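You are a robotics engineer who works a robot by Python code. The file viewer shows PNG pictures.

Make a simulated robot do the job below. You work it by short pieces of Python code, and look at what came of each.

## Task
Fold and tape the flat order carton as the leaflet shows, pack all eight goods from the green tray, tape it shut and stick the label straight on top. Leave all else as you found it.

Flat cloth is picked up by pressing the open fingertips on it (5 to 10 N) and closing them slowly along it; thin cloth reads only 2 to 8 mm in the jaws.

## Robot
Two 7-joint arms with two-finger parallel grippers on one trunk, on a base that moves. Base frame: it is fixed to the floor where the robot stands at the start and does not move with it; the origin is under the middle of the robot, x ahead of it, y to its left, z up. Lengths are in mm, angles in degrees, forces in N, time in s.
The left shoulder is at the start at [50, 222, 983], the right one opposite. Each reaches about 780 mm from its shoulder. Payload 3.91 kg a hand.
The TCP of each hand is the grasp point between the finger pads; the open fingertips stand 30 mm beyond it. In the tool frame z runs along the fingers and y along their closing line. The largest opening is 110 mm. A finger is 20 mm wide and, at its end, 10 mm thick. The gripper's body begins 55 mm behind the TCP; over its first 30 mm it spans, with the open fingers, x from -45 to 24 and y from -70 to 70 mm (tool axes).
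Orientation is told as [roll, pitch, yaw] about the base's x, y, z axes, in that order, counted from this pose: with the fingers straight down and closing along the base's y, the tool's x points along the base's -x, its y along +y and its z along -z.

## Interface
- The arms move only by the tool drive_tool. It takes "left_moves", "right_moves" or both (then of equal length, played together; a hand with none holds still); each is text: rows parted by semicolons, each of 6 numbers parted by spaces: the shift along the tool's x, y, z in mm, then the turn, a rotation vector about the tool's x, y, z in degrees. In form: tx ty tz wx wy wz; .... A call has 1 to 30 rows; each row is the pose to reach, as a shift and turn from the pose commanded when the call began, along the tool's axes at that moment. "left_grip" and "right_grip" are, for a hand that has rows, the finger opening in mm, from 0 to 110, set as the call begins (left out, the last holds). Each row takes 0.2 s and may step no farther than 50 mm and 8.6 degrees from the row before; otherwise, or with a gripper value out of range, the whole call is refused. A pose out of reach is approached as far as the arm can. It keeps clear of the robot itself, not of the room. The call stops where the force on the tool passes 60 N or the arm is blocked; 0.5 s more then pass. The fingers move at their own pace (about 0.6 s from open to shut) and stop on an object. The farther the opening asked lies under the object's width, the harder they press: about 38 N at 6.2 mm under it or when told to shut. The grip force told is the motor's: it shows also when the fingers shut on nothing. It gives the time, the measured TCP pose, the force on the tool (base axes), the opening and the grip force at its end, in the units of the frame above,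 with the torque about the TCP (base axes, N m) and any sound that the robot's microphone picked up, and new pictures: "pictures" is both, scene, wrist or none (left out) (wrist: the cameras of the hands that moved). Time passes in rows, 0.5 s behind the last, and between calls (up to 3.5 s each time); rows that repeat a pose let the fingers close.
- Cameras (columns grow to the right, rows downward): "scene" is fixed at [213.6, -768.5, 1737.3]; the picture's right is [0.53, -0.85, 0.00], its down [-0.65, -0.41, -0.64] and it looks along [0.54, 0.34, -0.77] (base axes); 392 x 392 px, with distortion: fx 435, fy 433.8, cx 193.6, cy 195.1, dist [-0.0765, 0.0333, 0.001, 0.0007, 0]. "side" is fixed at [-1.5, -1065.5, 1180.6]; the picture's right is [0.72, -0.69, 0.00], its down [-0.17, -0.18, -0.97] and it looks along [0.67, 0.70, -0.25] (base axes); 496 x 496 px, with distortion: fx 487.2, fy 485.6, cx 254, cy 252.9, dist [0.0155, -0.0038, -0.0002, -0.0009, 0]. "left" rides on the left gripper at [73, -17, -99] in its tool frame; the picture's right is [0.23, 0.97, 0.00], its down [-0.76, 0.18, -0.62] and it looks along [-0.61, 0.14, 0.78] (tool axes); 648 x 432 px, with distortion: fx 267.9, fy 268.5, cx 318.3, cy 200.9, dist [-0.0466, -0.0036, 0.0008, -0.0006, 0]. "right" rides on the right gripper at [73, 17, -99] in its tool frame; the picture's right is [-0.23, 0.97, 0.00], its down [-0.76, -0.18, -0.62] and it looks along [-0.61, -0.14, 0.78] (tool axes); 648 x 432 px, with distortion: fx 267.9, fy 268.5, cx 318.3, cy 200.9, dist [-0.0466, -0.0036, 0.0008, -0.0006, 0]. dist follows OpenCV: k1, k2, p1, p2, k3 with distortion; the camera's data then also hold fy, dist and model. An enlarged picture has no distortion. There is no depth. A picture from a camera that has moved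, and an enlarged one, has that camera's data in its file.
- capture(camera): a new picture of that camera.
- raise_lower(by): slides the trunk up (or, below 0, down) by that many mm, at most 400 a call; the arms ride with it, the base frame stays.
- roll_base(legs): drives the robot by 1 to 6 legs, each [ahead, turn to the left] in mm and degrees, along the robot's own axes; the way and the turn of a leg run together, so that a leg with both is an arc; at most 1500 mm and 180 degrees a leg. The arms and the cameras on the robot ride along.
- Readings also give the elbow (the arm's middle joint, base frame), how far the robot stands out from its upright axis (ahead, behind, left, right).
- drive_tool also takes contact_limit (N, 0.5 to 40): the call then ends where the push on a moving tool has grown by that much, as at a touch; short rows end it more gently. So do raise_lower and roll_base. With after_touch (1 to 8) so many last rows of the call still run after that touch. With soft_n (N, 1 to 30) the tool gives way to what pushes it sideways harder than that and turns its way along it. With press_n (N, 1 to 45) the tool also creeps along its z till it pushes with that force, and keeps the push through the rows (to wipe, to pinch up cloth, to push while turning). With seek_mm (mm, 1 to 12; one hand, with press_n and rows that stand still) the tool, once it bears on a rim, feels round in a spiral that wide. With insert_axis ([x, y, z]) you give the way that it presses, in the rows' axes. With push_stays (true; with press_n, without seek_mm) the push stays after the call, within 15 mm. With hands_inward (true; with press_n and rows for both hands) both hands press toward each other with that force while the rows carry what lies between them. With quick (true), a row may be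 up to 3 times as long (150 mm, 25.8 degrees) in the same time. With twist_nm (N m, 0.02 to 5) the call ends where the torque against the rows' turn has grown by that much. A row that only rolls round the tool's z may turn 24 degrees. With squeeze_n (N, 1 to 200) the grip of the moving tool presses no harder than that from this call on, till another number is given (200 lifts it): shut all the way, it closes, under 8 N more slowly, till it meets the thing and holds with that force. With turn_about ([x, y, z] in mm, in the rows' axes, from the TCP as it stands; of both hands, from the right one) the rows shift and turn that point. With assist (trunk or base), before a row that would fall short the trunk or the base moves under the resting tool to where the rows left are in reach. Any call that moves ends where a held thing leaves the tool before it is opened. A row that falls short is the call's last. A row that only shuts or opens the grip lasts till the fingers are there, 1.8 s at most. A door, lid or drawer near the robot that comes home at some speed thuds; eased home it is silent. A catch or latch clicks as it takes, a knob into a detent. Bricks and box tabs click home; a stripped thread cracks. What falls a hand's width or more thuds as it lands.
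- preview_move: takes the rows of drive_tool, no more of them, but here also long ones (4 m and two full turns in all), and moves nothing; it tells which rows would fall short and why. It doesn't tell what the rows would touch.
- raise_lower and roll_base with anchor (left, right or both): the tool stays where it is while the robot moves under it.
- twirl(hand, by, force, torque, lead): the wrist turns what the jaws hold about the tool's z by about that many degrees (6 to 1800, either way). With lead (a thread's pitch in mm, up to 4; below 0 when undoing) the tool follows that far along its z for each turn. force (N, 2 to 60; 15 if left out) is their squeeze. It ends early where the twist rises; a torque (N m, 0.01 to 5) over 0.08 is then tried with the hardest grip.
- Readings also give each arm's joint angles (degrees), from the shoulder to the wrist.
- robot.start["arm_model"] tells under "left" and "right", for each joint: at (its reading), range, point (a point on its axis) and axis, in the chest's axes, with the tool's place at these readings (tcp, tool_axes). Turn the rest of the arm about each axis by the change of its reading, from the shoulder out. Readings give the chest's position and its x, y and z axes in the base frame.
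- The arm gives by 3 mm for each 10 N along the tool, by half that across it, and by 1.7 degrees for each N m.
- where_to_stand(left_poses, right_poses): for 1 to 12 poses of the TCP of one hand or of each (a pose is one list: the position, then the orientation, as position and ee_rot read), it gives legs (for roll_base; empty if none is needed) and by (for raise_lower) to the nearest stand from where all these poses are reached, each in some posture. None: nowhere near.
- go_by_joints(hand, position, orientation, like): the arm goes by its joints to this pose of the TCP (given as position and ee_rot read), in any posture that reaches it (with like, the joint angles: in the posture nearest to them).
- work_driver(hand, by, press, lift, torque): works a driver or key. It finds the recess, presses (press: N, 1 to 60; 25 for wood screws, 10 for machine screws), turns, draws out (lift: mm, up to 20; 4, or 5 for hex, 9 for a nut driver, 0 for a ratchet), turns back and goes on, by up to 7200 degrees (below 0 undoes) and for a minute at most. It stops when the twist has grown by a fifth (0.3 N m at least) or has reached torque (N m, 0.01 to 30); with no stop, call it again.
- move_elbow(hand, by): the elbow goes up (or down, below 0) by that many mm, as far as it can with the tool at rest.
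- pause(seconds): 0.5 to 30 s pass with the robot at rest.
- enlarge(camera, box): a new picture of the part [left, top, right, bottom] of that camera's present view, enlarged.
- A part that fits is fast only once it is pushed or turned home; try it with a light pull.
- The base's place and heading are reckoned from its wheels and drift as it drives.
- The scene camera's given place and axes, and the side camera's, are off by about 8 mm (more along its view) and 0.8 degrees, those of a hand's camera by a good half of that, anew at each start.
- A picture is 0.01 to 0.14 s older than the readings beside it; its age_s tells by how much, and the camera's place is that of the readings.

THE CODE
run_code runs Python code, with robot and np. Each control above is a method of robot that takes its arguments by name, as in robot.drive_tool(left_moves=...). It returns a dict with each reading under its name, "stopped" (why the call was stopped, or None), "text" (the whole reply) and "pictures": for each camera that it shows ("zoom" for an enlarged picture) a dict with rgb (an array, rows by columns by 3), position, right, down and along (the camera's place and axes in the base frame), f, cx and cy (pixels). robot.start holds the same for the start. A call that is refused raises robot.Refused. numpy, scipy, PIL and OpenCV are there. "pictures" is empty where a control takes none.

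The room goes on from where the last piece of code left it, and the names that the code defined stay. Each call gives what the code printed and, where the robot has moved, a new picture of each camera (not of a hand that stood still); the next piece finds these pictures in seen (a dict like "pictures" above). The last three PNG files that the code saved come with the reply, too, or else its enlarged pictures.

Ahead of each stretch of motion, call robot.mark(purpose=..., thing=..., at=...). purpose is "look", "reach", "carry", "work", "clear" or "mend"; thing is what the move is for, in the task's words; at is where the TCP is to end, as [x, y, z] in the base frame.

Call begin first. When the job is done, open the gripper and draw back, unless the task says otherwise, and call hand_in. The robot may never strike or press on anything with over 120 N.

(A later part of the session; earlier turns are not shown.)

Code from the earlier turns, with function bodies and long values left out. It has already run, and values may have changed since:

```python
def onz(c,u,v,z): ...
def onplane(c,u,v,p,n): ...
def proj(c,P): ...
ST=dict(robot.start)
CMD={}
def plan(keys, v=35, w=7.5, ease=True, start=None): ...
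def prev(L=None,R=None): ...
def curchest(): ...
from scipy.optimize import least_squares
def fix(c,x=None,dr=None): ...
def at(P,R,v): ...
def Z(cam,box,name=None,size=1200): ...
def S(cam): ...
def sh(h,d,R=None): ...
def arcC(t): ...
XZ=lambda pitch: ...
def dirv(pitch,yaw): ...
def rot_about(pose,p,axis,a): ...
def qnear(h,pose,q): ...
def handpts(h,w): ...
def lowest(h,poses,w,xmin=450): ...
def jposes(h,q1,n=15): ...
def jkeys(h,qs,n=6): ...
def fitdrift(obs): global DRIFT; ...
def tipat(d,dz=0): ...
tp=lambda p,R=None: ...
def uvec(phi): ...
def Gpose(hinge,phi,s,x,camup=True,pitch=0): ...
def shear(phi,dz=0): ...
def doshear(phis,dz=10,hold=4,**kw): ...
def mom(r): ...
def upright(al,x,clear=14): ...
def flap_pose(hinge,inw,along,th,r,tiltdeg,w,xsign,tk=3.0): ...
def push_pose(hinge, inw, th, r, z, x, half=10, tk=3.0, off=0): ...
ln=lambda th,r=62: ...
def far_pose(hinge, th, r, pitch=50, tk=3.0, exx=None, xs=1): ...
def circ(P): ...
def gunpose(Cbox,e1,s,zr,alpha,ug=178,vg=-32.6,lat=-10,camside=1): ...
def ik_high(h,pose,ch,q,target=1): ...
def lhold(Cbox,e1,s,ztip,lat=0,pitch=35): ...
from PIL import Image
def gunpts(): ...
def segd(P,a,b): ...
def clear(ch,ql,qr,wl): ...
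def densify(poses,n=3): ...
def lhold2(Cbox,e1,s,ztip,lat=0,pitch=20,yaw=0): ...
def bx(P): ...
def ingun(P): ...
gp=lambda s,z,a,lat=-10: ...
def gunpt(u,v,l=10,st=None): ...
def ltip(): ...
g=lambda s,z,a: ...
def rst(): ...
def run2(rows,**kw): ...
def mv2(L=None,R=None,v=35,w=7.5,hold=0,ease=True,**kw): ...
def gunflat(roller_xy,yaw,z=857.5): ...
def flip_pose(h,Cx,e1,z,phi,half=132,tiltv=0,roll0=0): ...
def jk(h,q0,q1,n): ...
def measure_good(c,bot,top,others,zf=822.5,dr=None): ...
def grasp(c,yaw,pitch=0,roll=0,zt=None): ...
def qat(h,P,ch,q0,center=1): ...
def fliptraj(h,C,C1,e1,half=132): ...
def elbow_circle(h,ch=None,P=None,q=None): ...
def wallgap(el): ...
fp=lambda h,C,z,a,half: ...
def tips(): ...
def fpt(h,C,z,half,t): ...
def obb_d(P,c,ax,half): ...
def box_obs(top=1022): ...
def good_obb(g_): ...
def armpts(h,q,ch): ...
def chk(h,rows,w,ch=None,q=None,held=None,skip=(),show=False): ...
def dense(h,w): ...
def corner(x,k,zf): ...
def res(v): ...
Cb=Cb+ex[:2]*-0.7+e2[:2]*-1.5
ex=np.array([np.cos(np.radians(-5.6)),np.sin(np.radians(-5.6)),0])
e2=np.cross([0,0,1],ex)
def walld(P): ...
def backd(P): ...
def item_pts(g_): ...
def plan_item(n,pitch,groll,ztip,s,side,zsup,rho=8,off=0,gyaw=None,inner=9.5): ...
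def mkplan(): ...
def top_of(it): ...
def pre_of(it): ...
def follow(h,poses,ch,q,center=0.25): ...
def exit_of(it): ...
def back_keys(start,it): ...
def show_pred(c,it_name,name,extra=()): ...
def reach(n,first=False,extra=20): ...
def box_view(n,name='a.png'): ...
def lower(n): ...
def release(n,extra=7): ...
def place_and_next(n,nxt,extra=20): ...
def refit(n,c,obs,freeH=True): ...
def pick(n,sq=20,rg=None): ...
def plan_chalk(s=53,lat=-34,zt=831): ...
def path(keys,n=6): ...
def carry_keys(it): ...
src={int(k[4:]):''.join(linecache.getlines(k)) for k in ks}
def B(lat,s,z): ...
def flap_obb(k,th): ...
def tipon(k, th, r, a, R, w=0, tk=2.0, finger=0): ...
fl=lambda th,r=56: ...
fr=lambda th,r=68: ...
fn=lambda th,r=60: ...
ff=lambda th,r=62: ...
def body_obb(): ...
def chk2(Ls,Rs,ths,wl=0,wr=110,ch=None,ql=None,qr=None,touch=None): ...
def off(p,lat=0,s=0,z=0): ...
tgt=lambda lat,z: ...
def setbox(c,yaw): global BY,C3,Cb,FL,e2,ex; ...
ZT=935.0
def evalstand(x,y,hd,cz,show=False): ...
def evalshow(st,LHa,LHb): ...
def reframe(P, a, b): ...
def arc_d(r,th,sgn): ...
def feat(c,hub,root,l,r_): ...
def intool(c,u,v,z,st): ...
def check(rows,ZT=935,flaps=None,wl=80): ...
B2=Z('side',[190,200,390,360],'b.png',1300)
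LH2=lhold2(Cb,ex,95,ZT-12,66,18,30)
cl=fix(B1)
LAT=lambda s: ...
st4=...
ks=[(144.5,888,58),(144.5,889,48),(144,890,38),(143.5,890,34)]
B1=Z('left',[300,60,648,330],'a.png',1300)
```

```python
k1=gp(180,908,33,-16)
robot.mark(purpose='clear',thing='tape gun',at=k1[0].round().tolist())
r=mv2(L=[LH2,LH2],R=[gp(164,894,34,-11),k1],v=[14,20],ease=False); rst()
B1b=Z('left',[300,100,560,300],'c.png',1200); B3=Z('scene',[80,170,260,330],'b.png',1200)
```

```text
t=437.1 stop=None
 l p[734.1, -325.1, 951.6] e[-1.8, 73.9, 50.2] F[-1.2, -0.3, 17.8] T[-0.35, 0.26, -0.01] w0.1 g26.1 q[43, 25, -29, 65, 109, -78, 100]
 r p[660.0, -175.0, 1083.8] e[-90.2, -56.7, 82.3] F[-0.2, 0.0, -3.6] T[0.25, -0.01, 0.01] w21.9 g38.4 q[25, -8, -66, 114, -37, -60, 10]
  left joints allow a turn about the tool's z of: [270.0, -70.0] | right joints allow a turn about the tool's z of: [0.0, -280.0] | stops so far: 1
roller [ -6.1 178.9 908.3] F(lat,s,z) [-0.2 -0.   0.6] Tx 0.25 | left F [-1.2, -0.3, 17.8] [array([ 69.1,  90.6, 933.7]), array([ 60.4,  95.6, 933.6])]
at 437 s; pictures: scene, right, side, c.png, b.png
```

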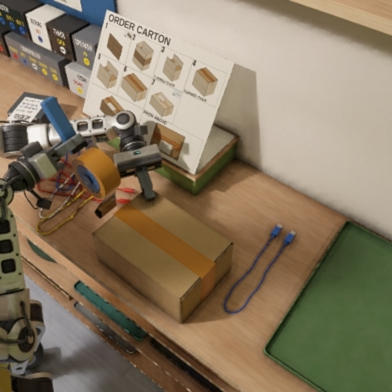

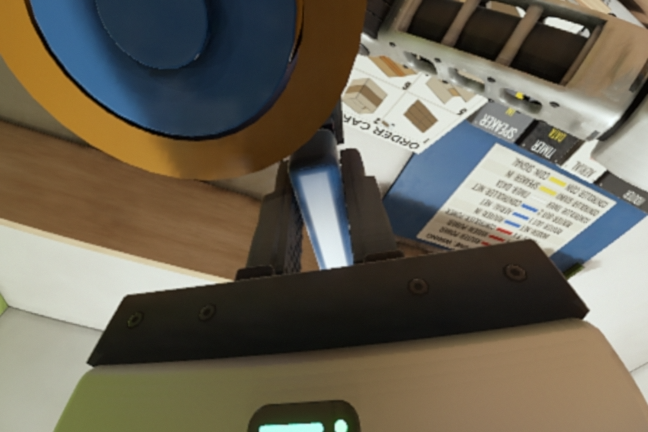

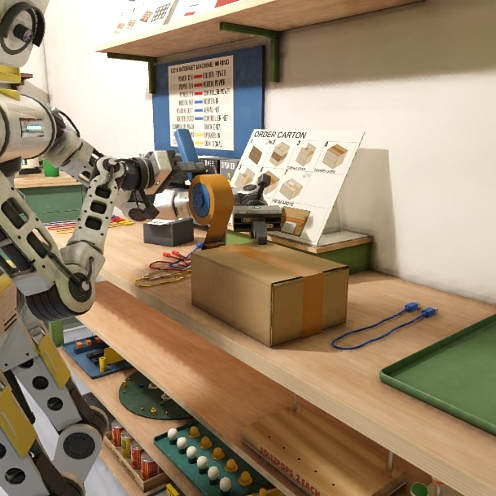

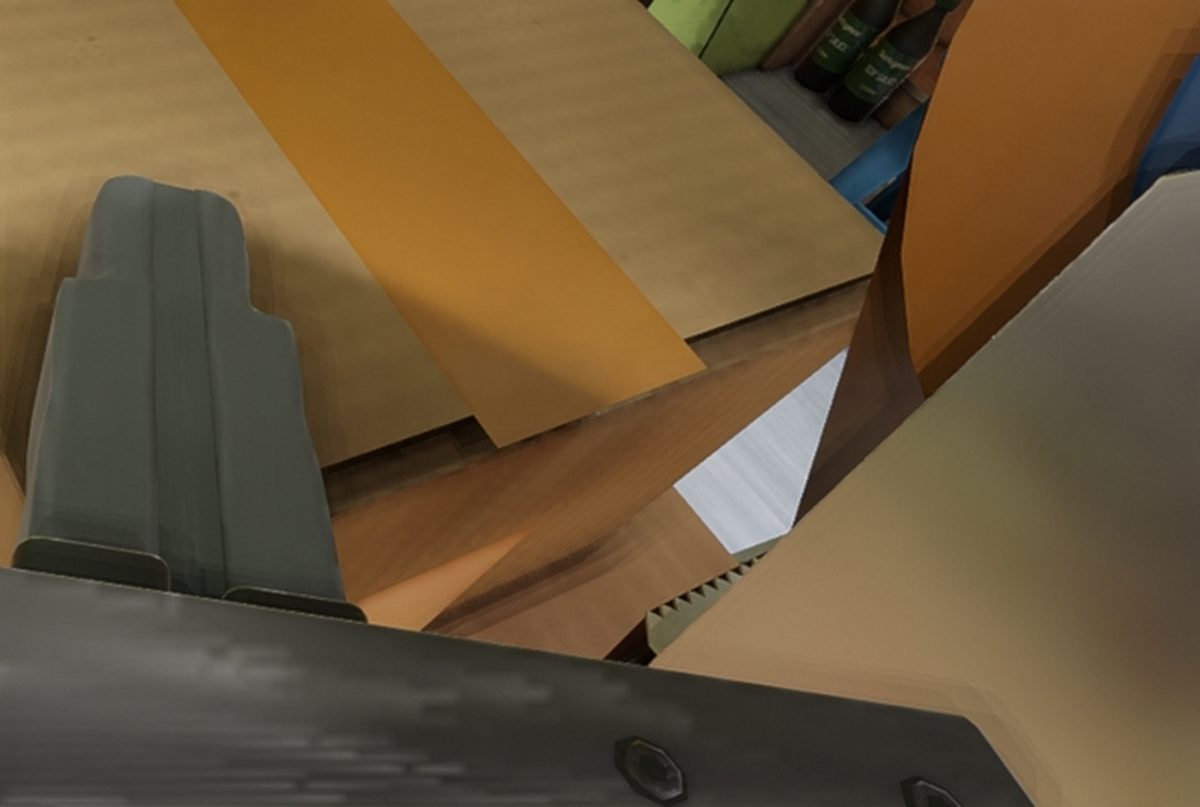

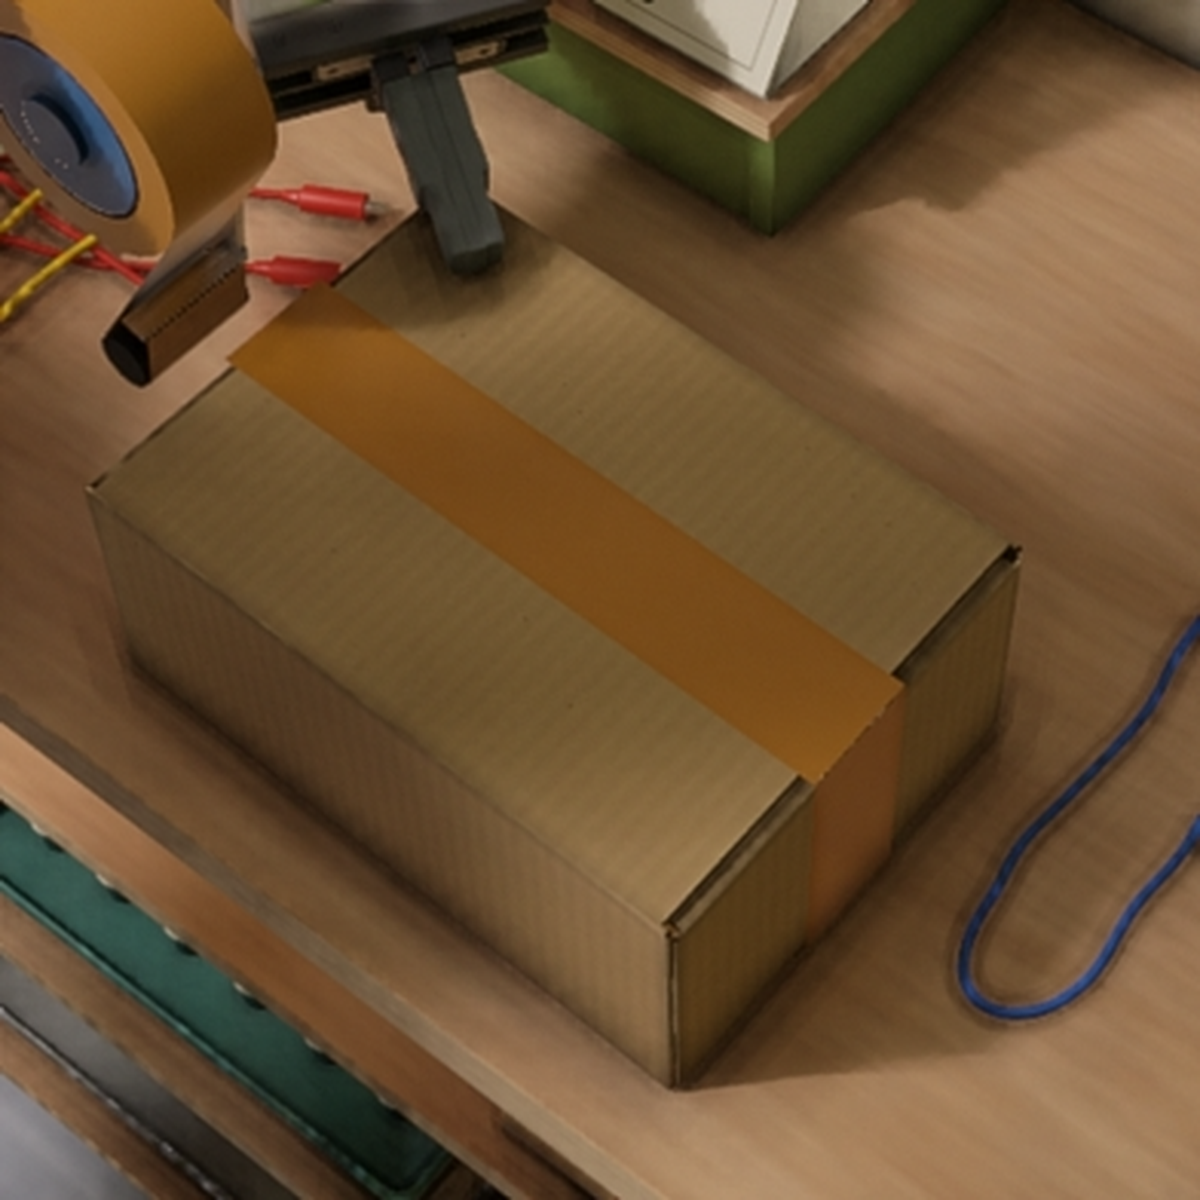

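```python
cl=fix(B1b); print('cam',bx(cl['position']))
for s_ in(130,131.5,133): print(s_,[bx(onplane(cl,u,v,B(0,s_,0),e2)) for u,v in[(530,533),(360,600),(425,628),(500,447),(707,368)]])
from PIL import ImageDraw, ImageOps
im=Image.fromarray(np.clip(B1b['rgb'].astype(float)*1.6,0,255).astype(np.uint8)); d=ImageDraw.Draw(im)
for P in ([B(26,131.5,931),B(26,131.5,885),B(-22,131.5,885),B(-22,131.5,931)],):
    pts=[tuple(proj(cl,p)[0]) for p in P]; print(pts)
    for p in pts: d.ellipse([p[0]-3,p[1]-3,p[0]+3,p[1]+3],outline=(0,255,255))
im.save('a.png')
import os,glob; print(os.getcwd(),sorted(glob.glob('*.png'))[:10],len(glob.glob('*.png')))
```

```text
cam [ 129.8  171.2 1049. ]
130 [array([-35.1, 130. , 862.9]), array([ 16.5, 130. , 868. ]), array([-34.8, 130. , 806.9]), array([ 16.6, 130. , 927.2]), array([-33. , 130. , 927.7])]
131.5 [array([-29.1, 131.5, 869.7]), array([ 20.7, 131.5, 874.6]), array([-28.8, 131.5, 815.7]), array([ 20.7, 131.5, 931.6]), array([-27. , 131.5, 932.1])]
133 [array([-23.1, 133. , 876.4]), array([ 24.8, 133. , 881.1]), array([-22.8, 133. , 824.5]), array([ 24.8, 133. , 936. ]), array([-21.1, 133. , 936.5])]
[(np.float64(472.30258191882234), np.float64(458.7751760666855)), (np.float64(358.33847327799356), np.float64(586.7845241318809)), (np.float64(542.9196509676383), np.float64(509.3146162884892)), (np.float64(683.3612426300906), np.float64(379.1897285806467))]
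/workdir/runs/start0 ['a.png', 'b.png', 'c.png'] 3
at 437 s; pictures: a.png
```

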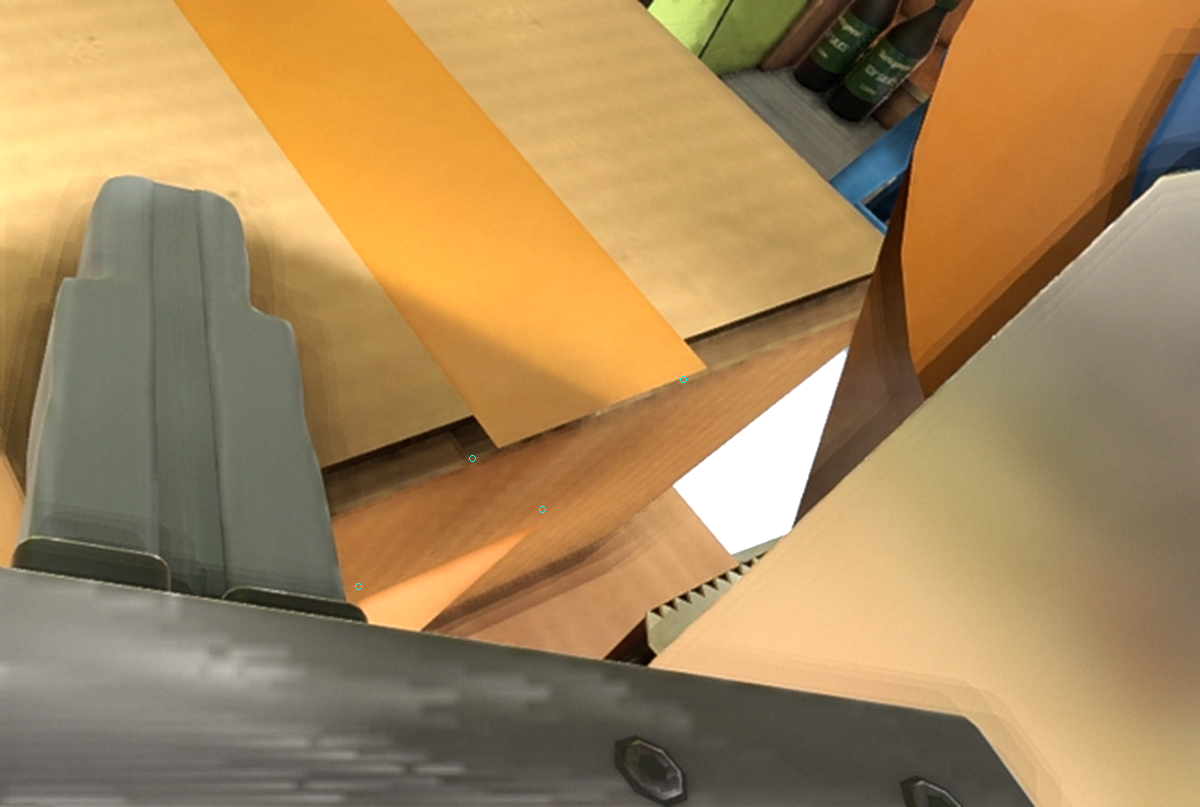

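```python
Lk=[lhold2(Cb,ex,100,ZT+12,70,18,30),lhold2(Cb,ex,185,ZT+10,112,12,32)]
rows=plan({'left':Lk,'right':[CMD['right']]*2},v=[18,30]); check(rows,wl=0)
F=follow('left',rows['left'],curchest(),ST['left_joint angles']); W=Lk[-1][0]+dense('left',0)@Lk[-1][1].T; print('xmax',W[:,0].max(),W[W[:,0].argmax()],F[-1][5])
```

```text
[ 661. -175. 1084.] [ 27.  -8. -67. 114. -36. -61.  12.] 0 37 Lel [665.  42. 989.] to box 26.0 zmin 897.0 [28, 56, 151, 92, 81, 119]
[ 661. -175. 1084.] [ 28.  -7. -68. 114. -36. -62.  14.] 0 36 Lel [669.  45. 994.] to box 26.0 zmin 897.0 [33, 55, 151, 83, 79, 121]
[ 661. -175. 1084.] [ 30.  -7. -69. 114. -36. -63.  15.] 0 33 Lel [671.  54. 995.] to box 26.0 zmin 897.0 [44, 76, 159, 89, 100, 124]
[ 661. -175. 1084.] [ 31.  -6. -70. 114. -35. -64.  16.] 0 29 Lel [674.  62. 997.] to box 26.0 zmin 897.0 [59, 96, 163, 95, 110, 127]
[ 661. -175. 1084.] [ 32.  -6. -70. 114. -35. -65.  17.] 0 25 Lel [ 677.   67. 1002.] to box 26.0 zmin 897.0 [72, 114, 163, 104, 114, 129]
[ 661. -175. 1084.] [ 33.  -6. -71. 114. -35. -65.  18.] 0 22 Lel [ 679.   69. 1004.] to box 26.0 zmin 897.0 [78, 123, 163, 111, 115, 130]
xmax 947.6614389092922 [ 947.7 -125.7 1000.5] [ 914.8  -98.1 1000.6]
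at 437 s; pictures: none, as the robot has not moved
```

```python
Rk=[gp(172,975,24,-50),gp(140,1005,12,-105)]
Lk=[lhold2(Cb,ex,102,ZT+14,68,18,29),lhold2(Cb,ex,180,ZT+8,70,10,16)]
rows=plan({'left':Lk,'right':Rk},v=[26,30]); check(rows,wl=0)
F=follow('left',rows['left'],curchest(),ST['left_joint angles']); print([f[5].round() for f in F],F[-1][0].round())
rr=prev(rows['left'],rows['right'])
```

```text
[ 655. -179. 1094.] [ 27.  -8. -66. 116. -35. -63.  11.] 0 37 Lel [664.  42. 987.] to box 24.0 zmin 906.0 [32, 66, 157, 103, 92, 124]
[ 645. -188. 1115.] [ 30.  -7. -65. 120. -31. -67.  11.] 0 37 Lel [665.  45. 988.] to box 25.0 zmin 924.0 [42, 86, 172, 116, 114, 134]
[ 634. -196. 1136.] [ 32.  -7. -64. 124. -28. -71.  12.] 0 37 Lel [666.  48. 989.] to box 34.0 zmin 943.0 [52, 104, 187, 131, 131, 144]
[ 623. -205. 1157.] [ 35.  -7. -62. 127. -24. -75.  12.] 0 37 Lel [667.  50. 990.] to box 44.0 zmin 961.0 [59, 121, 201, 144, 144, 154]
[ 605. -222. 1169.] [ 36.  -5. -60. 132. -21. -78.  14.] 0 40 Lel [660.  77. 979.] to box 45.0 zmin 971.0 [75, 159, 237, 155, 170, 174]
[ 586. -241. 1180.] [ 37.  -2. -56. 137. -17. -81.  15.] 0 43 Lel [648. 105. 968.] to box 48.0 zmin 979.0 [100, 198, 268, 179, 191, 195]
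[ 567. -260. 1191.] [ 38.   0. -52. 142. -12. -84.  17.] 0 46 Lel [633. 131. 959.] to box 54.0 zmin 989.0 [121, 237, 289, 214, 208, 217]
[ 557. -269. 1196.] [ 38.   1. -50. 143. -10. -85.  18.] 4 47 Lel [624. 142. 954.] to box 59.0 zmin 993.0 [130, 253, 298, 232, 217, 226]
[array([ 847., -180., 1004.]), array([ 847., -178., 1011.]), array([ 847., -176., 1018.]), array([ 847., -173., 1026.]), array([ 841., -144., 1018.]), array([ 835., -111., 1007.]), array([827., -80., 996.]), array([823., -64., 991.])] [ 20.  36. -12.  87. 113. -68. 106.]
every row is in reach
at 437 s; pictures: scene, side
```

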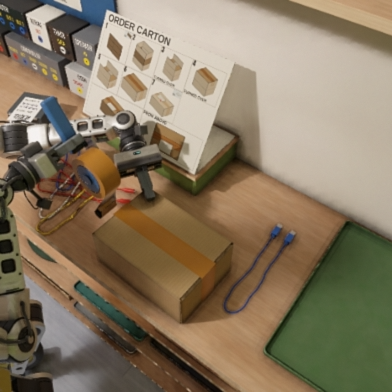

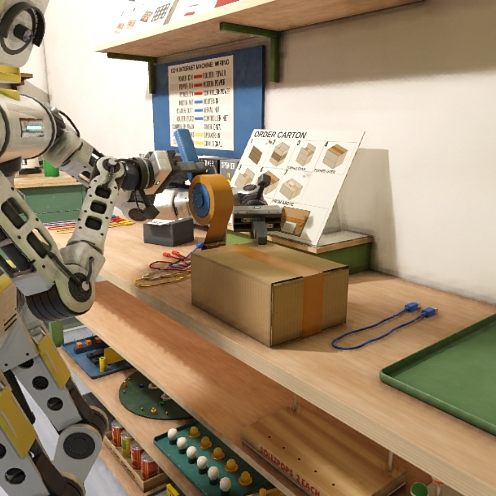

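```python
Rk=[gp(174,975,24,-35),gp(115,1010,10,-45)]
rows=plan({'left':Lk,'right':Rk},v=[26,30]); check(rows,wl=0)
robot.mark(purpose='clear',thing='carton',at=Lk[-1][0].round().tolist())
r=run2(rows); print(ST['left_elbow'],ST['right_elbow'])
B1c=Z('left',[240,10,520,230],'c.png',1300)
```

```text
[ 657. -179. 1094.] [ 27.  -8. -66. 115. -35. -63.  11.] 0 37 Lel [664.  42. 987.] to box 25.0 zmin 906.0 [30, 65, 158, 101, 91, 123]
[ 651. -187. 1115.] [ 30.  -8. -65. 118. -31. -66.  12.] 0 37 Lel [665.  45. 988.] to box 26.0 zmin 923.0 [35, 81, 173, 112, 109, 133]
[ 645. -196. 1135.] [ 33.  -8. -64. 121. -27. -70.  13.] 0 37 Lel [666.  47. 989.] to box 35.0 zmin 941.0 [42, 95, 188, 123, 128, 142]
[ 639. -204. 1156.] [ 37.  -8. -62. 124. -24. -74.  14.] 0 37 Lel [667.  50. 990.] to box 44.0 zmin 960.0 [45, 109, 203, 131, 144, 152]
[ 633. -225. 1168.] [ 39.  -5. -59. 126. -19. -75.  16.] 0 39 Lel [662.  69. 982.] to box 44.0 zmin 970.0 [49, 136, 240, 131, 174, 175]
[ 627. -249. 1177.] [ 41.  -2. -55. 129. -14. -75.  18.] 0 42 Lel [653.  92. 973.] to box 44.0 zmin 977.0 [60, 165, 280, 140, 203, 200]
[ 621. -273. 1187.] [ 42.   1. -51. 130.  -9. -75.  20.] 0 44 Lel [643. 113. 965.] to box 50.0 zmin 985.0 [65, 196, 314, 165, 228, 224]
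[ 615. -297. 1196.] [ 44.   4. -47. 132.  -3. -75.  22.] 0 46 Lel [631. 133. 957.] to box 59.0 zmin 994.0 [83, 228, 340, 199, 252, 249]
[ 612. -309. 1201.] [ 45.   7. -45. 132.  -0. -74.  24.] 0 46 Lel [623. 141. 953.] to box 63.0 zmin 998.0 [95, 245, 351, 219, 264, 261]
t=439.3 stop=None
 l p[745.3, -235.5, 957.4] e[0.2, 79.9, 66.0] F[-0.3, 0.9, 0.4] T[-0.02, -0.03, 0.02] w0.1 g25.6 q[21, 38, -15, 88, 115, -66, 105]
 r p[611.5, -308.5, 1201.0] e[-90.7, -79.9, 82.7] F[0.1, 0.6, -3.6] T[0.1, 0.0, -0.02] w21.9 g37.9 q[33, -8, -36, 133, -4, -74, 4]
  left joints allow a turn about the tool's z of: [280.0, -90.0] | right joints allow a turn about the tool's z of: [20.0, -330.0] | stops so far: 1
[629.1, 148.7, 957.0] [318.6, -328.7, 939.2]
at 439 s; pictures: scene, right, left, side, c.png
```

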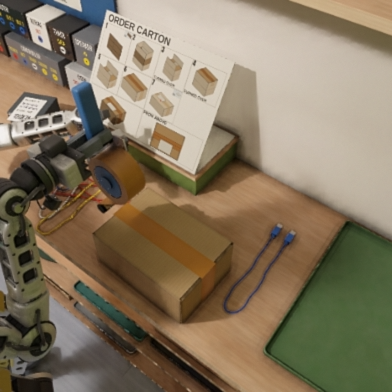

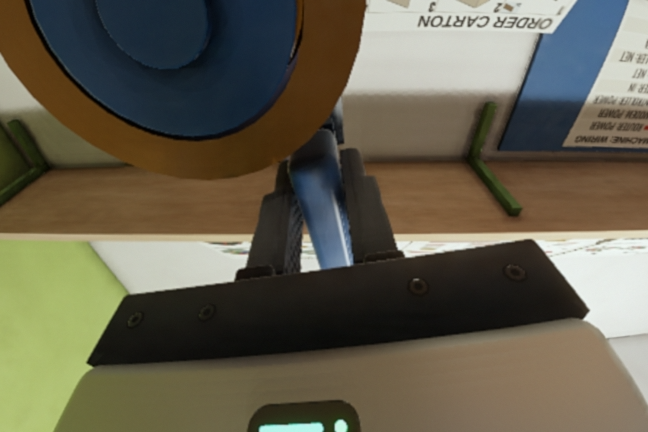

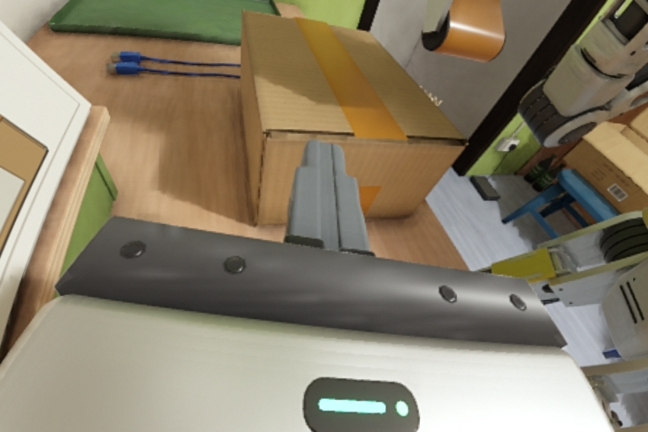

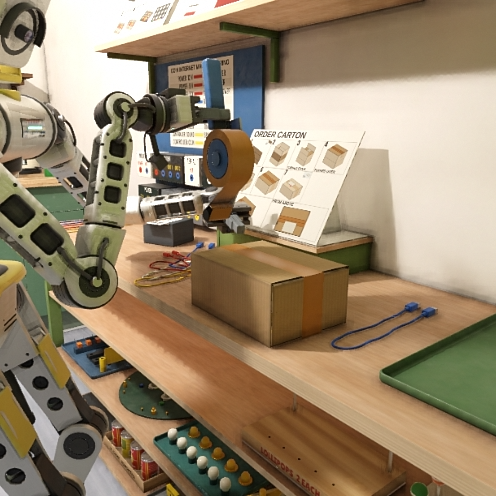

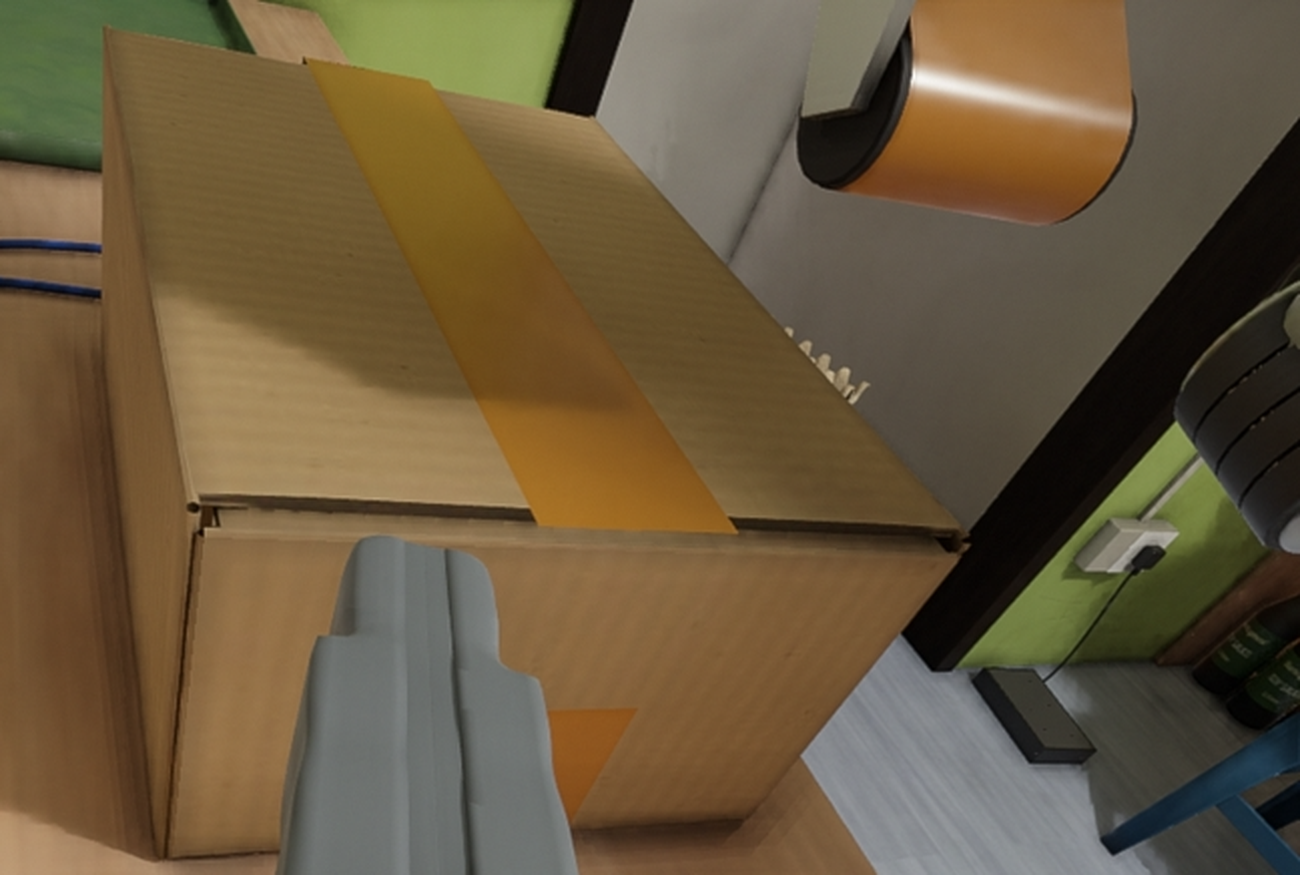

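```python
cl=fix(B1c)
print('flap end',[bx(onz(cl,u,v,935)) for u,v in[(200,496),(531,509),(731,518),(957,531)]],'tape end',[bx(onz(cl,u,v,935)) for u,v in[(538,526),(738,534)]])
print('foot',[bx(onz(cl,u,v,820)) for u,v in[(168,857),(741,819)]],'wall top',[bx(onz(cl,u,v,929.5)) for u,v in[(203,530),(955,556)]])
print('bottom tail',[bx(onplane(cl,u,v,B(0,131.5,0),e2)) for u,v in[(637,708),(552,711)]])
# earlier view with the roller on the wall (same camera pose as B1)
c9=fix(B1)
arc=[(354,542),(350,570),(362,603),(390,628),(412,632)]
for la in(26,28):
    P=np.array([bx(onplane(c9,u,v,B(la,0,0),ex))[1:] for u,v in arc])
    s_=least_squares(lambda x:np.linalg.norm(P-x,axis=1)-12,[146,916]); print('roller',la,s_.x.round(1),s_.fun.round(1),P.tolist())
print('blade far',bx(onplane(c9,444,497,B(26,0,0),ex)),'near',bx(onplane(c9,614,434,B(-24,0,0),ex)),'plate',[bx(onplane(c9,u,v,B(31,0,0),ex)) for u,v in[(360,560),(378,613)]])
print('tape corner',bx(onplane(c9,398,487,B(25.5,0,0),ex)),bx(onplane(c9,550,432,B(-22,0,0),ex)),'flap end',bx(onz(c9,380,466,935)))
cs=fix(B2)
a=bx(onplane(cs,441,490,B(-26,0,0),ex)); b=bx(onplane(cs,497,467,B(-26,0,0),ex)); b2=bx(onplane(cs,476,435,B(-26,0,0),ex)); print('side: roller',a,'blade tip',b-a,'blade root',b2-a)
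```

```text
flap end [array([ 91.9, 130.1, 935. ]), array([ 25.1, 129.5, 935. ]), array([-23.3, 129.4, 935. ]), array([-86.8, 130.4, 935. ])] tape end [array([ 25.5, 135. , 935. ]), array([-22.2, 135. , 935. ])]
foot [array([ 91.6, 130.2, 820. ]), array([-90.4, 130.5, 820. ])] wall top [array([ 91.2, 132.8, 929.5]), array([-89. , 132.8, 929.5])]
bottom tail [array([-25.7, 131.5, 876. ]), array([ -1. , 131.5, 875.7])]
roller 26 [145.4 918.9] [-0.7 -0.   0.5 -0.2 -0.6] [[134.4, 916.2], [138.1, 909.4], [145.2, 906.4], [153.0, 909.9], [156.3, 915.5]]
roller 28 [145.9 921.7] [-0.8  0.   0.6 -0.2 -0.7] [[135.1, 918.7], [138.7, 912.1], [145.7, 909.1], [153.3, 912.6], [156.6, 918.0]]
blade far [ 26.  141.1 945.4] near [-24.  141.8 945. ] plate [array([ 31. , 139.7, 920.9]), array([ 31. , 150.1, 916. ])]
tape corner [ 25.5 133.2 936.7] [-22.  133.1 935.2] flap end [ 24.5 127.1 935. ]
side: roller [-26.  -13.7 945.2] blade tip [  0.  -25.6  12.3] blade root [  0.  -15.9  19.7]
at 439 s; pictures: none, as the robot has not moved
```

```python
Rk=[gp(-20,1005,3,-35),gp(-150,985,0,-20),gp(-178,945,0,-13),gp(-172,895,0,-11),g(-160,884,0)]
Lk=[lhold2(Cb,ex,135,ZT+16,68,15,24),lhold2(Cb,ex,100,ZT+14,66,18,29),lhold2(Cb,ex,95,ZT+6,66,18,30),lhold2(Cb,ex,95,ZT-6,66,18,30),LH2]
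LAT=lambda s:-10.6+2.4*(s+130)/260
rows=plan({'left':Lk,'right':Rk},v=[42,42,30,22,12]); check(rows,wl=0)
rr=prev(rows['left'],rows['right'])
if 'every row' in rr['text']:
    robot.mark(purpose='mend',thing='tape on the top seam: second strip, the first lacks its left tail',at=g(-140,884,0)[0].round().tolist())
    r=run2(rows); rst()
    if not r['stopped']:
        r=mv2(L=[LH2]*3,R=[g(-152,884,0),g(-143,884,0),g(-136.5,884,0)],v=[9,5,3.5],ease=False,hold=1); rst()
    B2=Z('side',[270,240,400,350],'b.png',1300)
```

```text
[ 611. -329. 1200.] [ 35.  -2. -35. 132.   2. -73.   8.] 0 47 Lel [631. 139. 959.] to box 62.0 zmin 998.0 [100, 254, 366, 226, 282, 280]
[ 608. -369. 1199.] [ 36.   4. -29. 131.  10. -69.   9.] 0 45 Lel [638. 125. 961.] to box 61.0 zmin 996.0 [114, 272, 398, 241, 322, 320]
[ 605. -409. 1197.] [ 37.  10. -24. 128.  18. -65.  10.] 0 43 Lel [644. 111. 965.] to box 60.0 zmin 995.0 [130, 291, 427, 255, 344, 360]
[ 602. -449. 1195.] [ 37.  16. -20. 125.  26. -60.   9.] 0 41 Lel [651.  96. 969.] to box 58.0 zmin 994.0 [148, 310, 452, 264, 362, 400]
[ 600. -489. 1191.] [ 38.  21. -17. 120.  34. -55.   6.] 0 40 Lel [655.  83. 973.] to box 55.0 zmin 990.0 [167, 330, 479, 274, 381, 440]
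[ 598. -529. 1185.] [ 38.  25. -15. 114.  42. -50.   2.] 0 39 Lel [659.  71. 977.] to box 49.0 zmin 984.0 [189, 352, 507, 286, 400, 478]
[ 597. -569. 1179.] [ 39.  29. -14. 107.  50. -45.  -4.] 0 38 Lel [662.  59. 981.] to box 44.0 zmin 978.0 [212, 374, 534, 300, 419, 498]
[ 596. -608. 1172.] [ 41.  32. -13. 100.  60. -42. -11.] 0 37 Lel [665.  48. 986.] to box 42.0 zmin 972.0 [235, 396, 560, 314, 438, 515]
[ 598. -625. 1149.] [ 40.  32. -14.  96.  65. -38. -18.] 0 36 Lel [665.  43. 986.] to box 33.0 zmin 949.0 [247, 407, 572, 312, 443, 519]
[ 599. -636. 1127.] [ 38.  32. -14.  92.  70. -35. -24.] 0 36 Lel [664.  40. 986.] to box 35.0 zmin 927.0 [255, 414, 581, 309, 445, 520]
[ 600. -633. 1106.] [ 36.  32. -15.  92.  71. -33. -27.] 0 36 Lel [663.  40. 985.] to box 32.0 zmin 906.0 [252, 411, 580, 299, 440, 515]
[ 601. -631. 1085.] [ 34.  31. -15.  91.  73. -31. -31.] 0 36 Lel [662.  39. 984.] to box 30.0 zmin 885.0 [250, 409, 577, 291, 436, 511]
[ 603. -623. 1076.] [ 32.  31. -15.  92.  72. -30. -30.] 0 36 Lel [661.  39. 983.] to box 22.0 zmin 876.0 [242, 401, 569, 282, 428, 503]
[ 604. -619. 1072.] [ 32.  30. -16.  93.  71. -29. -30.] 0 36 Lel [661.  39. 983.] to box 18.0 zmin 872.0 [238, 397, 564, 278, 424, 500]
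every row is in reach
t=442.5 stop=None
 l p[734.8, -326.7, 952.1] e[-1.4, 73.5, 50.6] F[-0.5, 0.5, 16.4] T[-0.3, 0.24, -0.02] w0.1 g25.1 q[43, 25, -29, 65, 108, -78, 101]
 r p[602.3, -617.3, 1072.9] e[-132.5, -89.6, 124.6] F[0.1, 0.1, -4.4] T[0.12, -0.01, 0.01] w21.9 g38.4 q[29, 18, -2, 93, 66, -41, -39]
  left joints allow a turn about the tool's z of: [270.0, -70.0] | right joints allow a turn about the tool's z of: [210.0, -330.0] | stops so far: 1
roller [  -1.3 -159.4  884.8] F(lat,s,z) [ 0.1  0.1 -0.2] Tx 0.12 | left F [-0.5, 0.5, 16.4] [array([ 70.1,  89.2, 934. ]), array([ 61.3,  94.3, 934. ])]
t=444.0 stop=None
 l p[734.8, -327.0, 952.1] e[-1.3, 73.6, 50.7] F[-0.2, -0.1, 17.1] T[-0.36, 0.26, -0.02] w0.1 g25.8 q[43, 25, -29, 65, 108, -78, 101]
 r p[605.8, -595.9, 1073.4] e[-91.8, -88.1, 83.6] F[-0.1, -3.6, -3.8] T[-0.65, 0.19, 0.0] w21.9 g37.9 q[28, 17, -4, 97, 61, -41, -35]
  left joints allow a turn about the tool's z of: [270.0, -70.0] | right joints allow a turn about the tool's z of: [170.0, -340.0] | heard: rip | stops so far: 1
roller [  -1.4 -143.1  884.4] F(lat,s,z) [ 0.4 -3.6  0.4] Tx -0.67 | left F [-0.2, -0.1, 17.1] [array([ 70.1,  88.9, 934.1]), array([ 61.4,  93.9, 934. ])]
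at 444 s; pictures: scene, right, left, side, b.png
```

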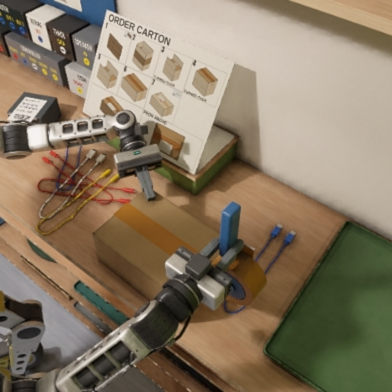

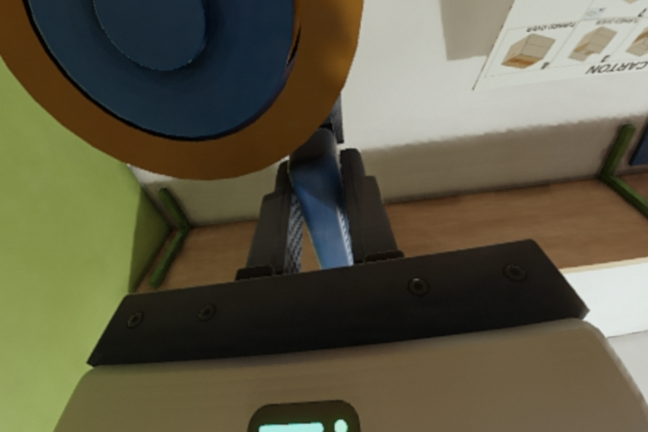

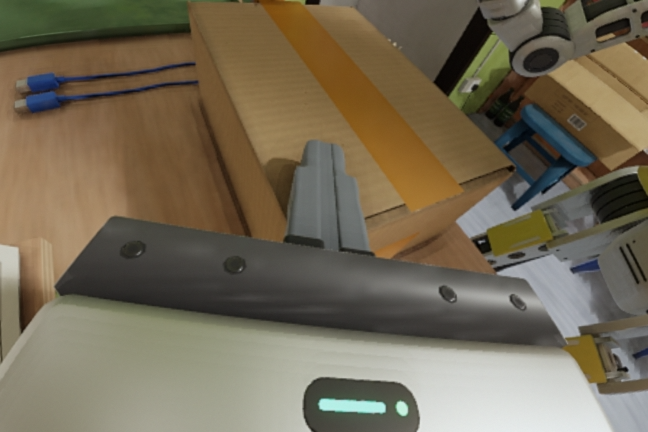

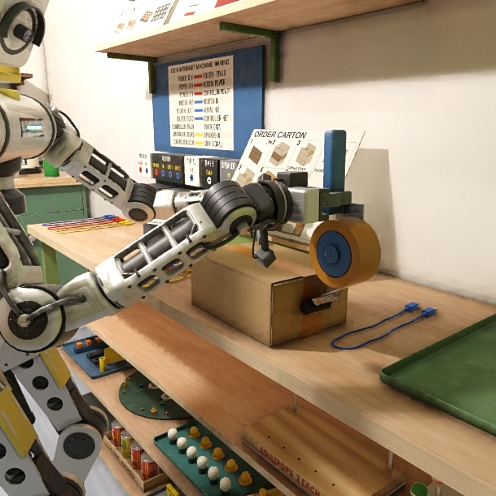

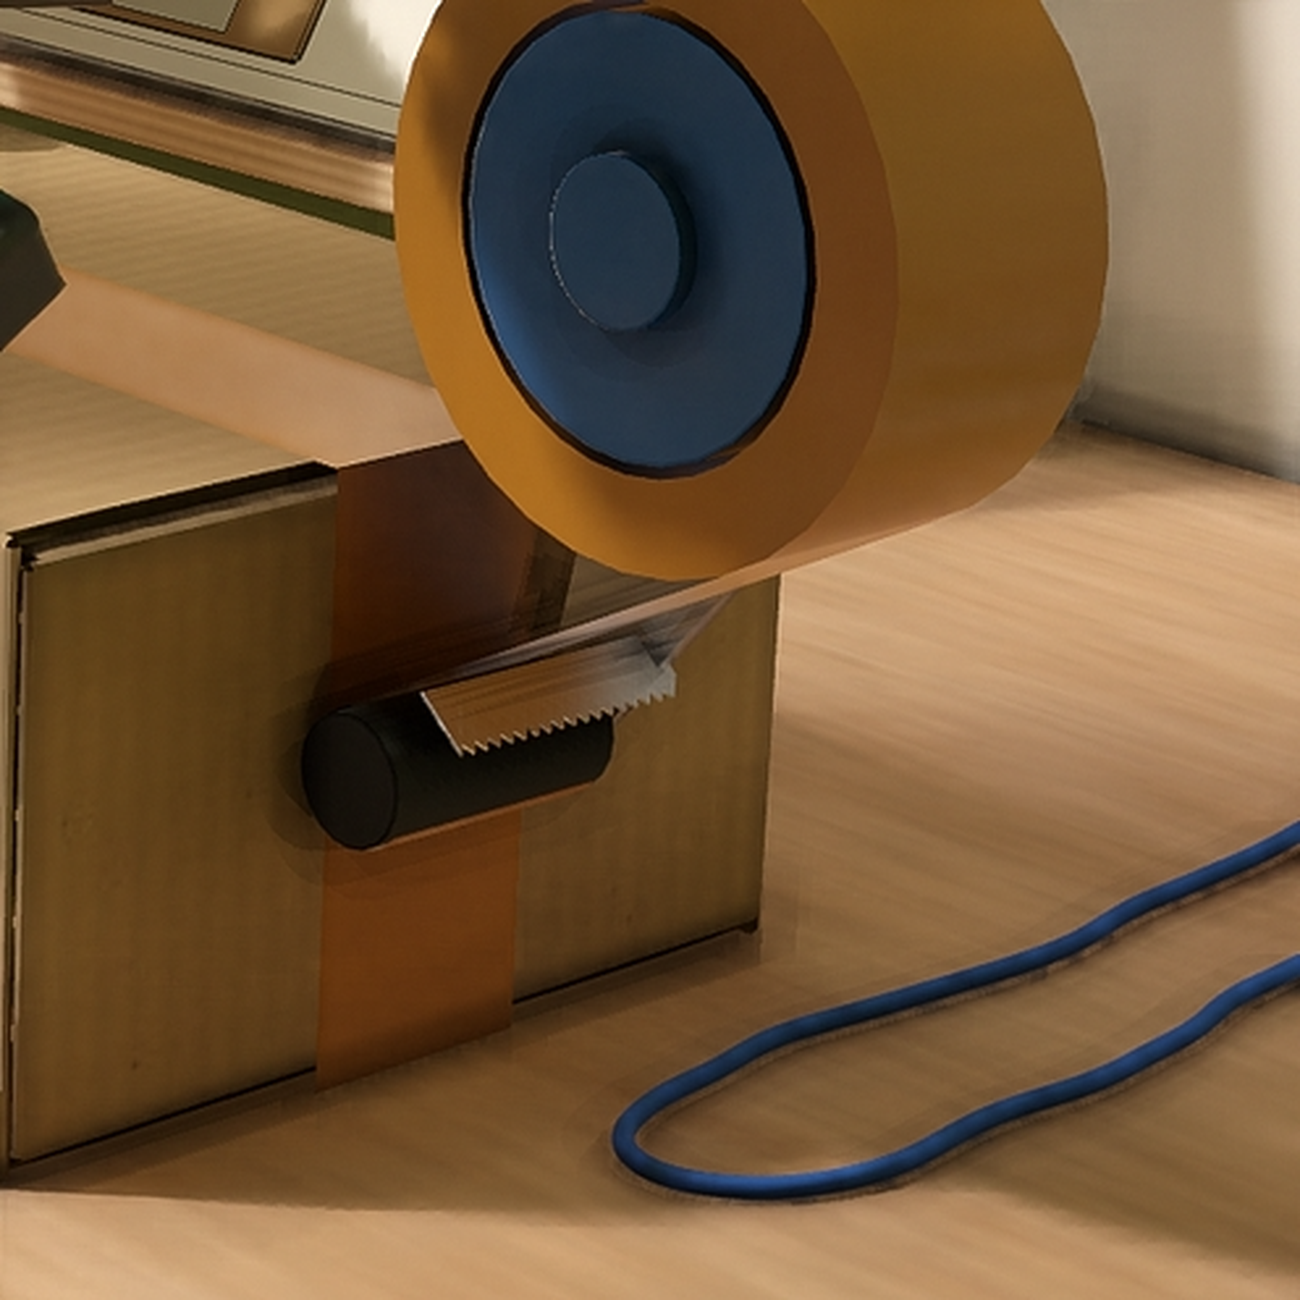

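```python
LAT=lambda s:-9.8+1.6*(s+130)/260
keys=[g(-136,894,0),g(-136,920,0),g(-135.5,930.5,0),g(-133,938.5,0),g(-127,942.5,0),g(-115,943,0),g(-10,943,2)]
r=mv2(L=[LH2]*7,R=keys,v=[8,10,8,6,6,8,16],ease=False,quiet=True); print(r['stopped'],[l for l in r['text'].split('\n') if 'heard' in l]); rst()
if not r['stopped']:
    st4=[(25,943,9),(55,943,21),(85,943,35),(108,943,48),(124,943,58)]
    r=mv2(L=[LH2]*len(st4),R=[g(*k) for k in st4],v=[24,26,26,26,22],w=5,ease=False); rst()
B1=Z('left',[300,60,648,330],'a.png',1300)
```

```text
!! off target right [-2.9  4.   4.1] 0.6212326313859464
None ['heard: rip, rip, rip']
roller [ -0.7  -5.8 947.3] F(lat,s,z) [ 0.3 -1.2  8.6] Tx 0.18 | left F [-0.3, 0.3, 15.7] [array([ 69.9,  89.6, 934. ]), array([ 61.2,  94.6, 934. ])]
!! off target left [-0.5 -2.5 10.3] 1.4618621376851924
t=451.6 stop=None
 l p[734.8, -326.4, 952.1] e[-1.4, 73.4, 50.6] F[-0.7, -0.5, 15.2] T[-0.32, 0.28, 0.01] w0.1 g25.7 q[43, 25, -29, 65, 108, -78, 101]
 r p[667.6, -163.8, 1073.7] e[-90.1, -31.2, 82.1] F[0.2, 0.5, 1.5] T[-0.58, 0.11, -0.07] w21.9 g38.1 q[27, -9, -69, 111, -39, -60, -11]
  left joints allow a turn about the tool's z of: [270.0, -70.0] | right joints allow a turn about the tool's z of: [0.0, -250.0] | heard: rip, rip | stops so far: 1
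roller [ -0.3 122.7 947.7] F(lat,s,z) [0.1 0.5 5.7] Tx -0.59 | left F [-0.7, -0.5, 15.2] [array([ 70.1,  89.5, 934. ]), array([ 61.3,  94.6, 933.9])]
at 452 s; pictures: scene, right, side, a.png
```

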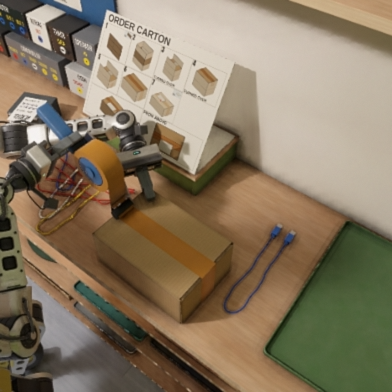

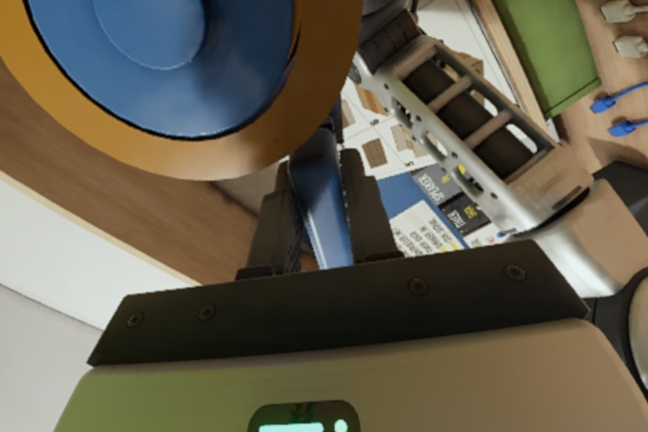

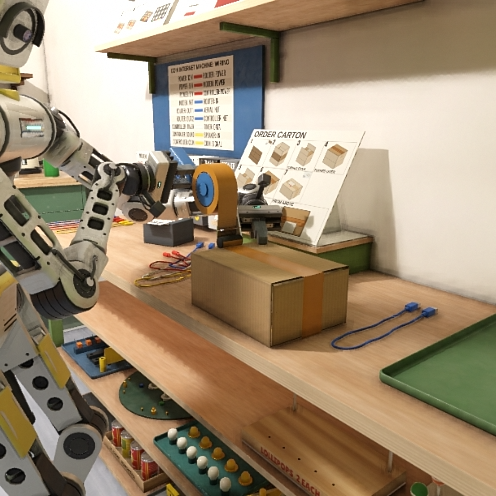

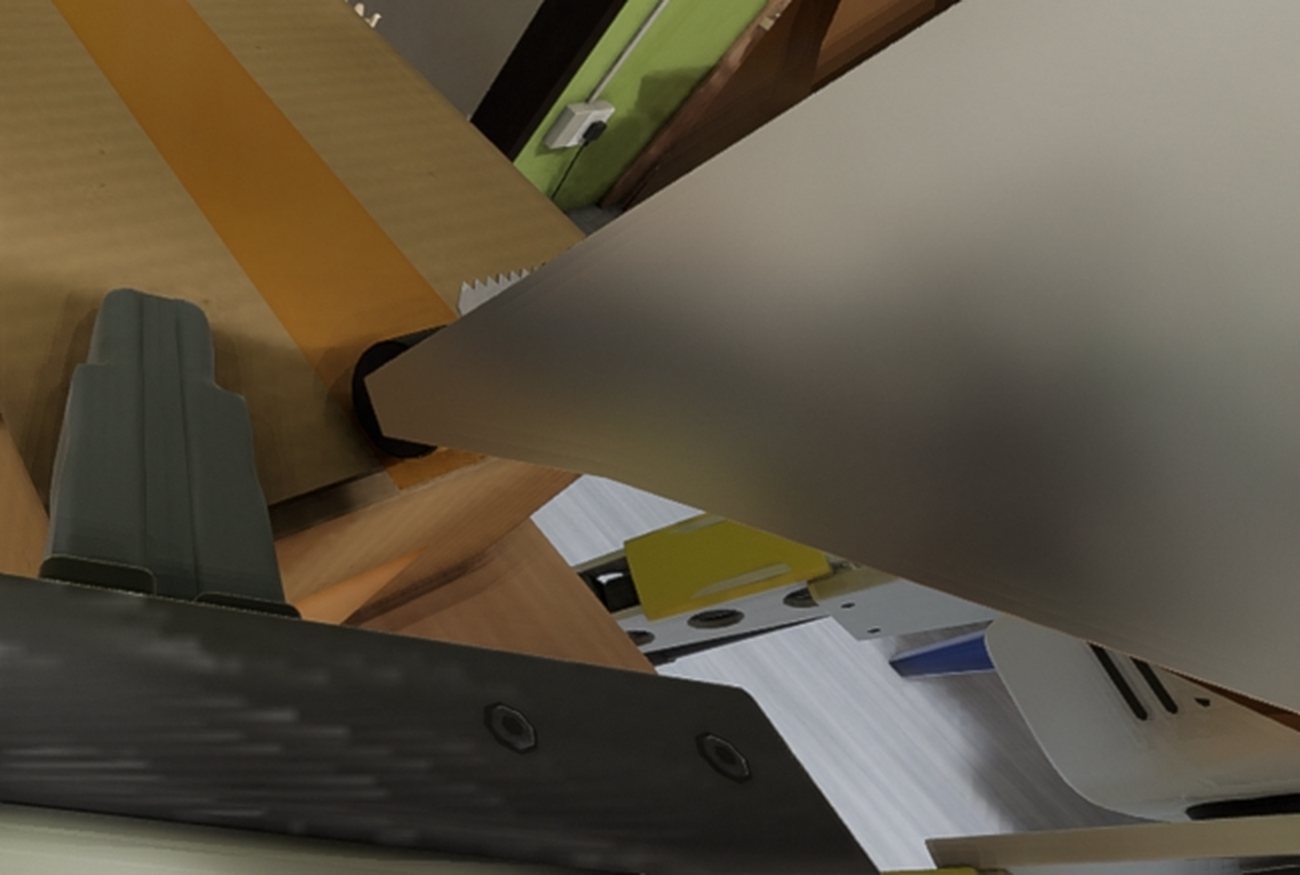

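```python
c9=fix(B1)
arc=[(390,340),(362,356),(352,392),(362,428),(385,452),(412,458),(432,452)]
for la in(24,26,28):
    P=np.array([bx(onplane(c9,u,v,B(la,0,0),ex))[1:] for u,v in arc])
    s_=least_squares(lambda x:np.linalg.norm(P-x[:2],axis=1)-x[2],[123,947,12]); print('roller',la,s_.x.round(1),s_.fun.round(1))
print('flap end',bx(onz(c9,380,468,935)),bx(onz(c9,272,504,935)),'tape corner',bx(onz(c9,401,489,935.5)),'wall top',bx(onz(c9,280,540,929.5)),bx(onz(c9,395,496,929.5)))
```

```text
roller 24 [121.  947.5  11.9] [-0.  -0.1  0.2  0.2 -0.2 -0.3  0.3]
roller 26 [122.  949.4  11.7] [-0.  -0.1  0.1  0.2 -0.1 -0.3  0.3]
roller 28 [122.9 951.3  11.4] [-0.  -0.1  0.2  0.1 -0.1 -0.3  0.3]
flap end [ 25.8 128.3 935. ] [ 52.7 127.9 935. ] tape corner [ 25.  134.1 935.5] wall top [ 51.8 133.3 929.5] [ 21.9 133.1 929.5]
at 452 s; pictures: none, as the robot has not moved
```

```python
ks=[(131.4,943,58),(135.4,942.9,58),(138.2,940.5,58),(141,937.8,58),(143.2,935.2,58),(143.6,931,58),(142.4,926,58),(142.4,920,58)]
r=mv2(L=[LH2]*len(ks),R=[g(*k) for k in ks],v=3.5,w=5,ease=False,hold=2); rst(); print(r.get('right_mean force'))
B1=Z('left',[300,60,648,330],'a.png',1300); B1b=Z('left',[360,160,480,250],None,1200); Image.fromarray(np.clip(B1b['rgb'].astype(float)*1.8,0,255).astype(np.uint8)).save('b.png')
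```

```text
t=454.3 stop=None
 l p[734.9, -326.4, 952.1] e[-1.3, 73.5, 50.7] F[0.0, -0.3, 16.6] T[-0.33, 0.24, 0.0] w0.1 g25.6 q[43, 25, -29, 65, 108, -78, 101]
 r p[671.7, -144.3, 1045.9] e[-89.8, -33.7, 82.2] F[0.6, 3.0, -4.3] T[0.63, -0.02, 0.05] w21.9 g38.5 q[28, -9, -74, 106, -43, -60, -1]
  left joints allow a turn about the tool's z of: [270.0, -70.0] | right joints allow a turn about the tool's z of: [0.0, -240.0] | heard: rip | stops so far: 1
roller [  1.1 148.3 913.7] F(lat,s,z) [ 0.2  3.1 -0.1] Tx 0.63 | left F [0.0, -0.3, 16.6] [array([ 70.1,  89.5, 934. ]), array([ 61.4,  94.6, 934. ])]
[0.56, 2.64, -3.69]
at 454 s; pictures: scene, right, side, a.png, b.png
```

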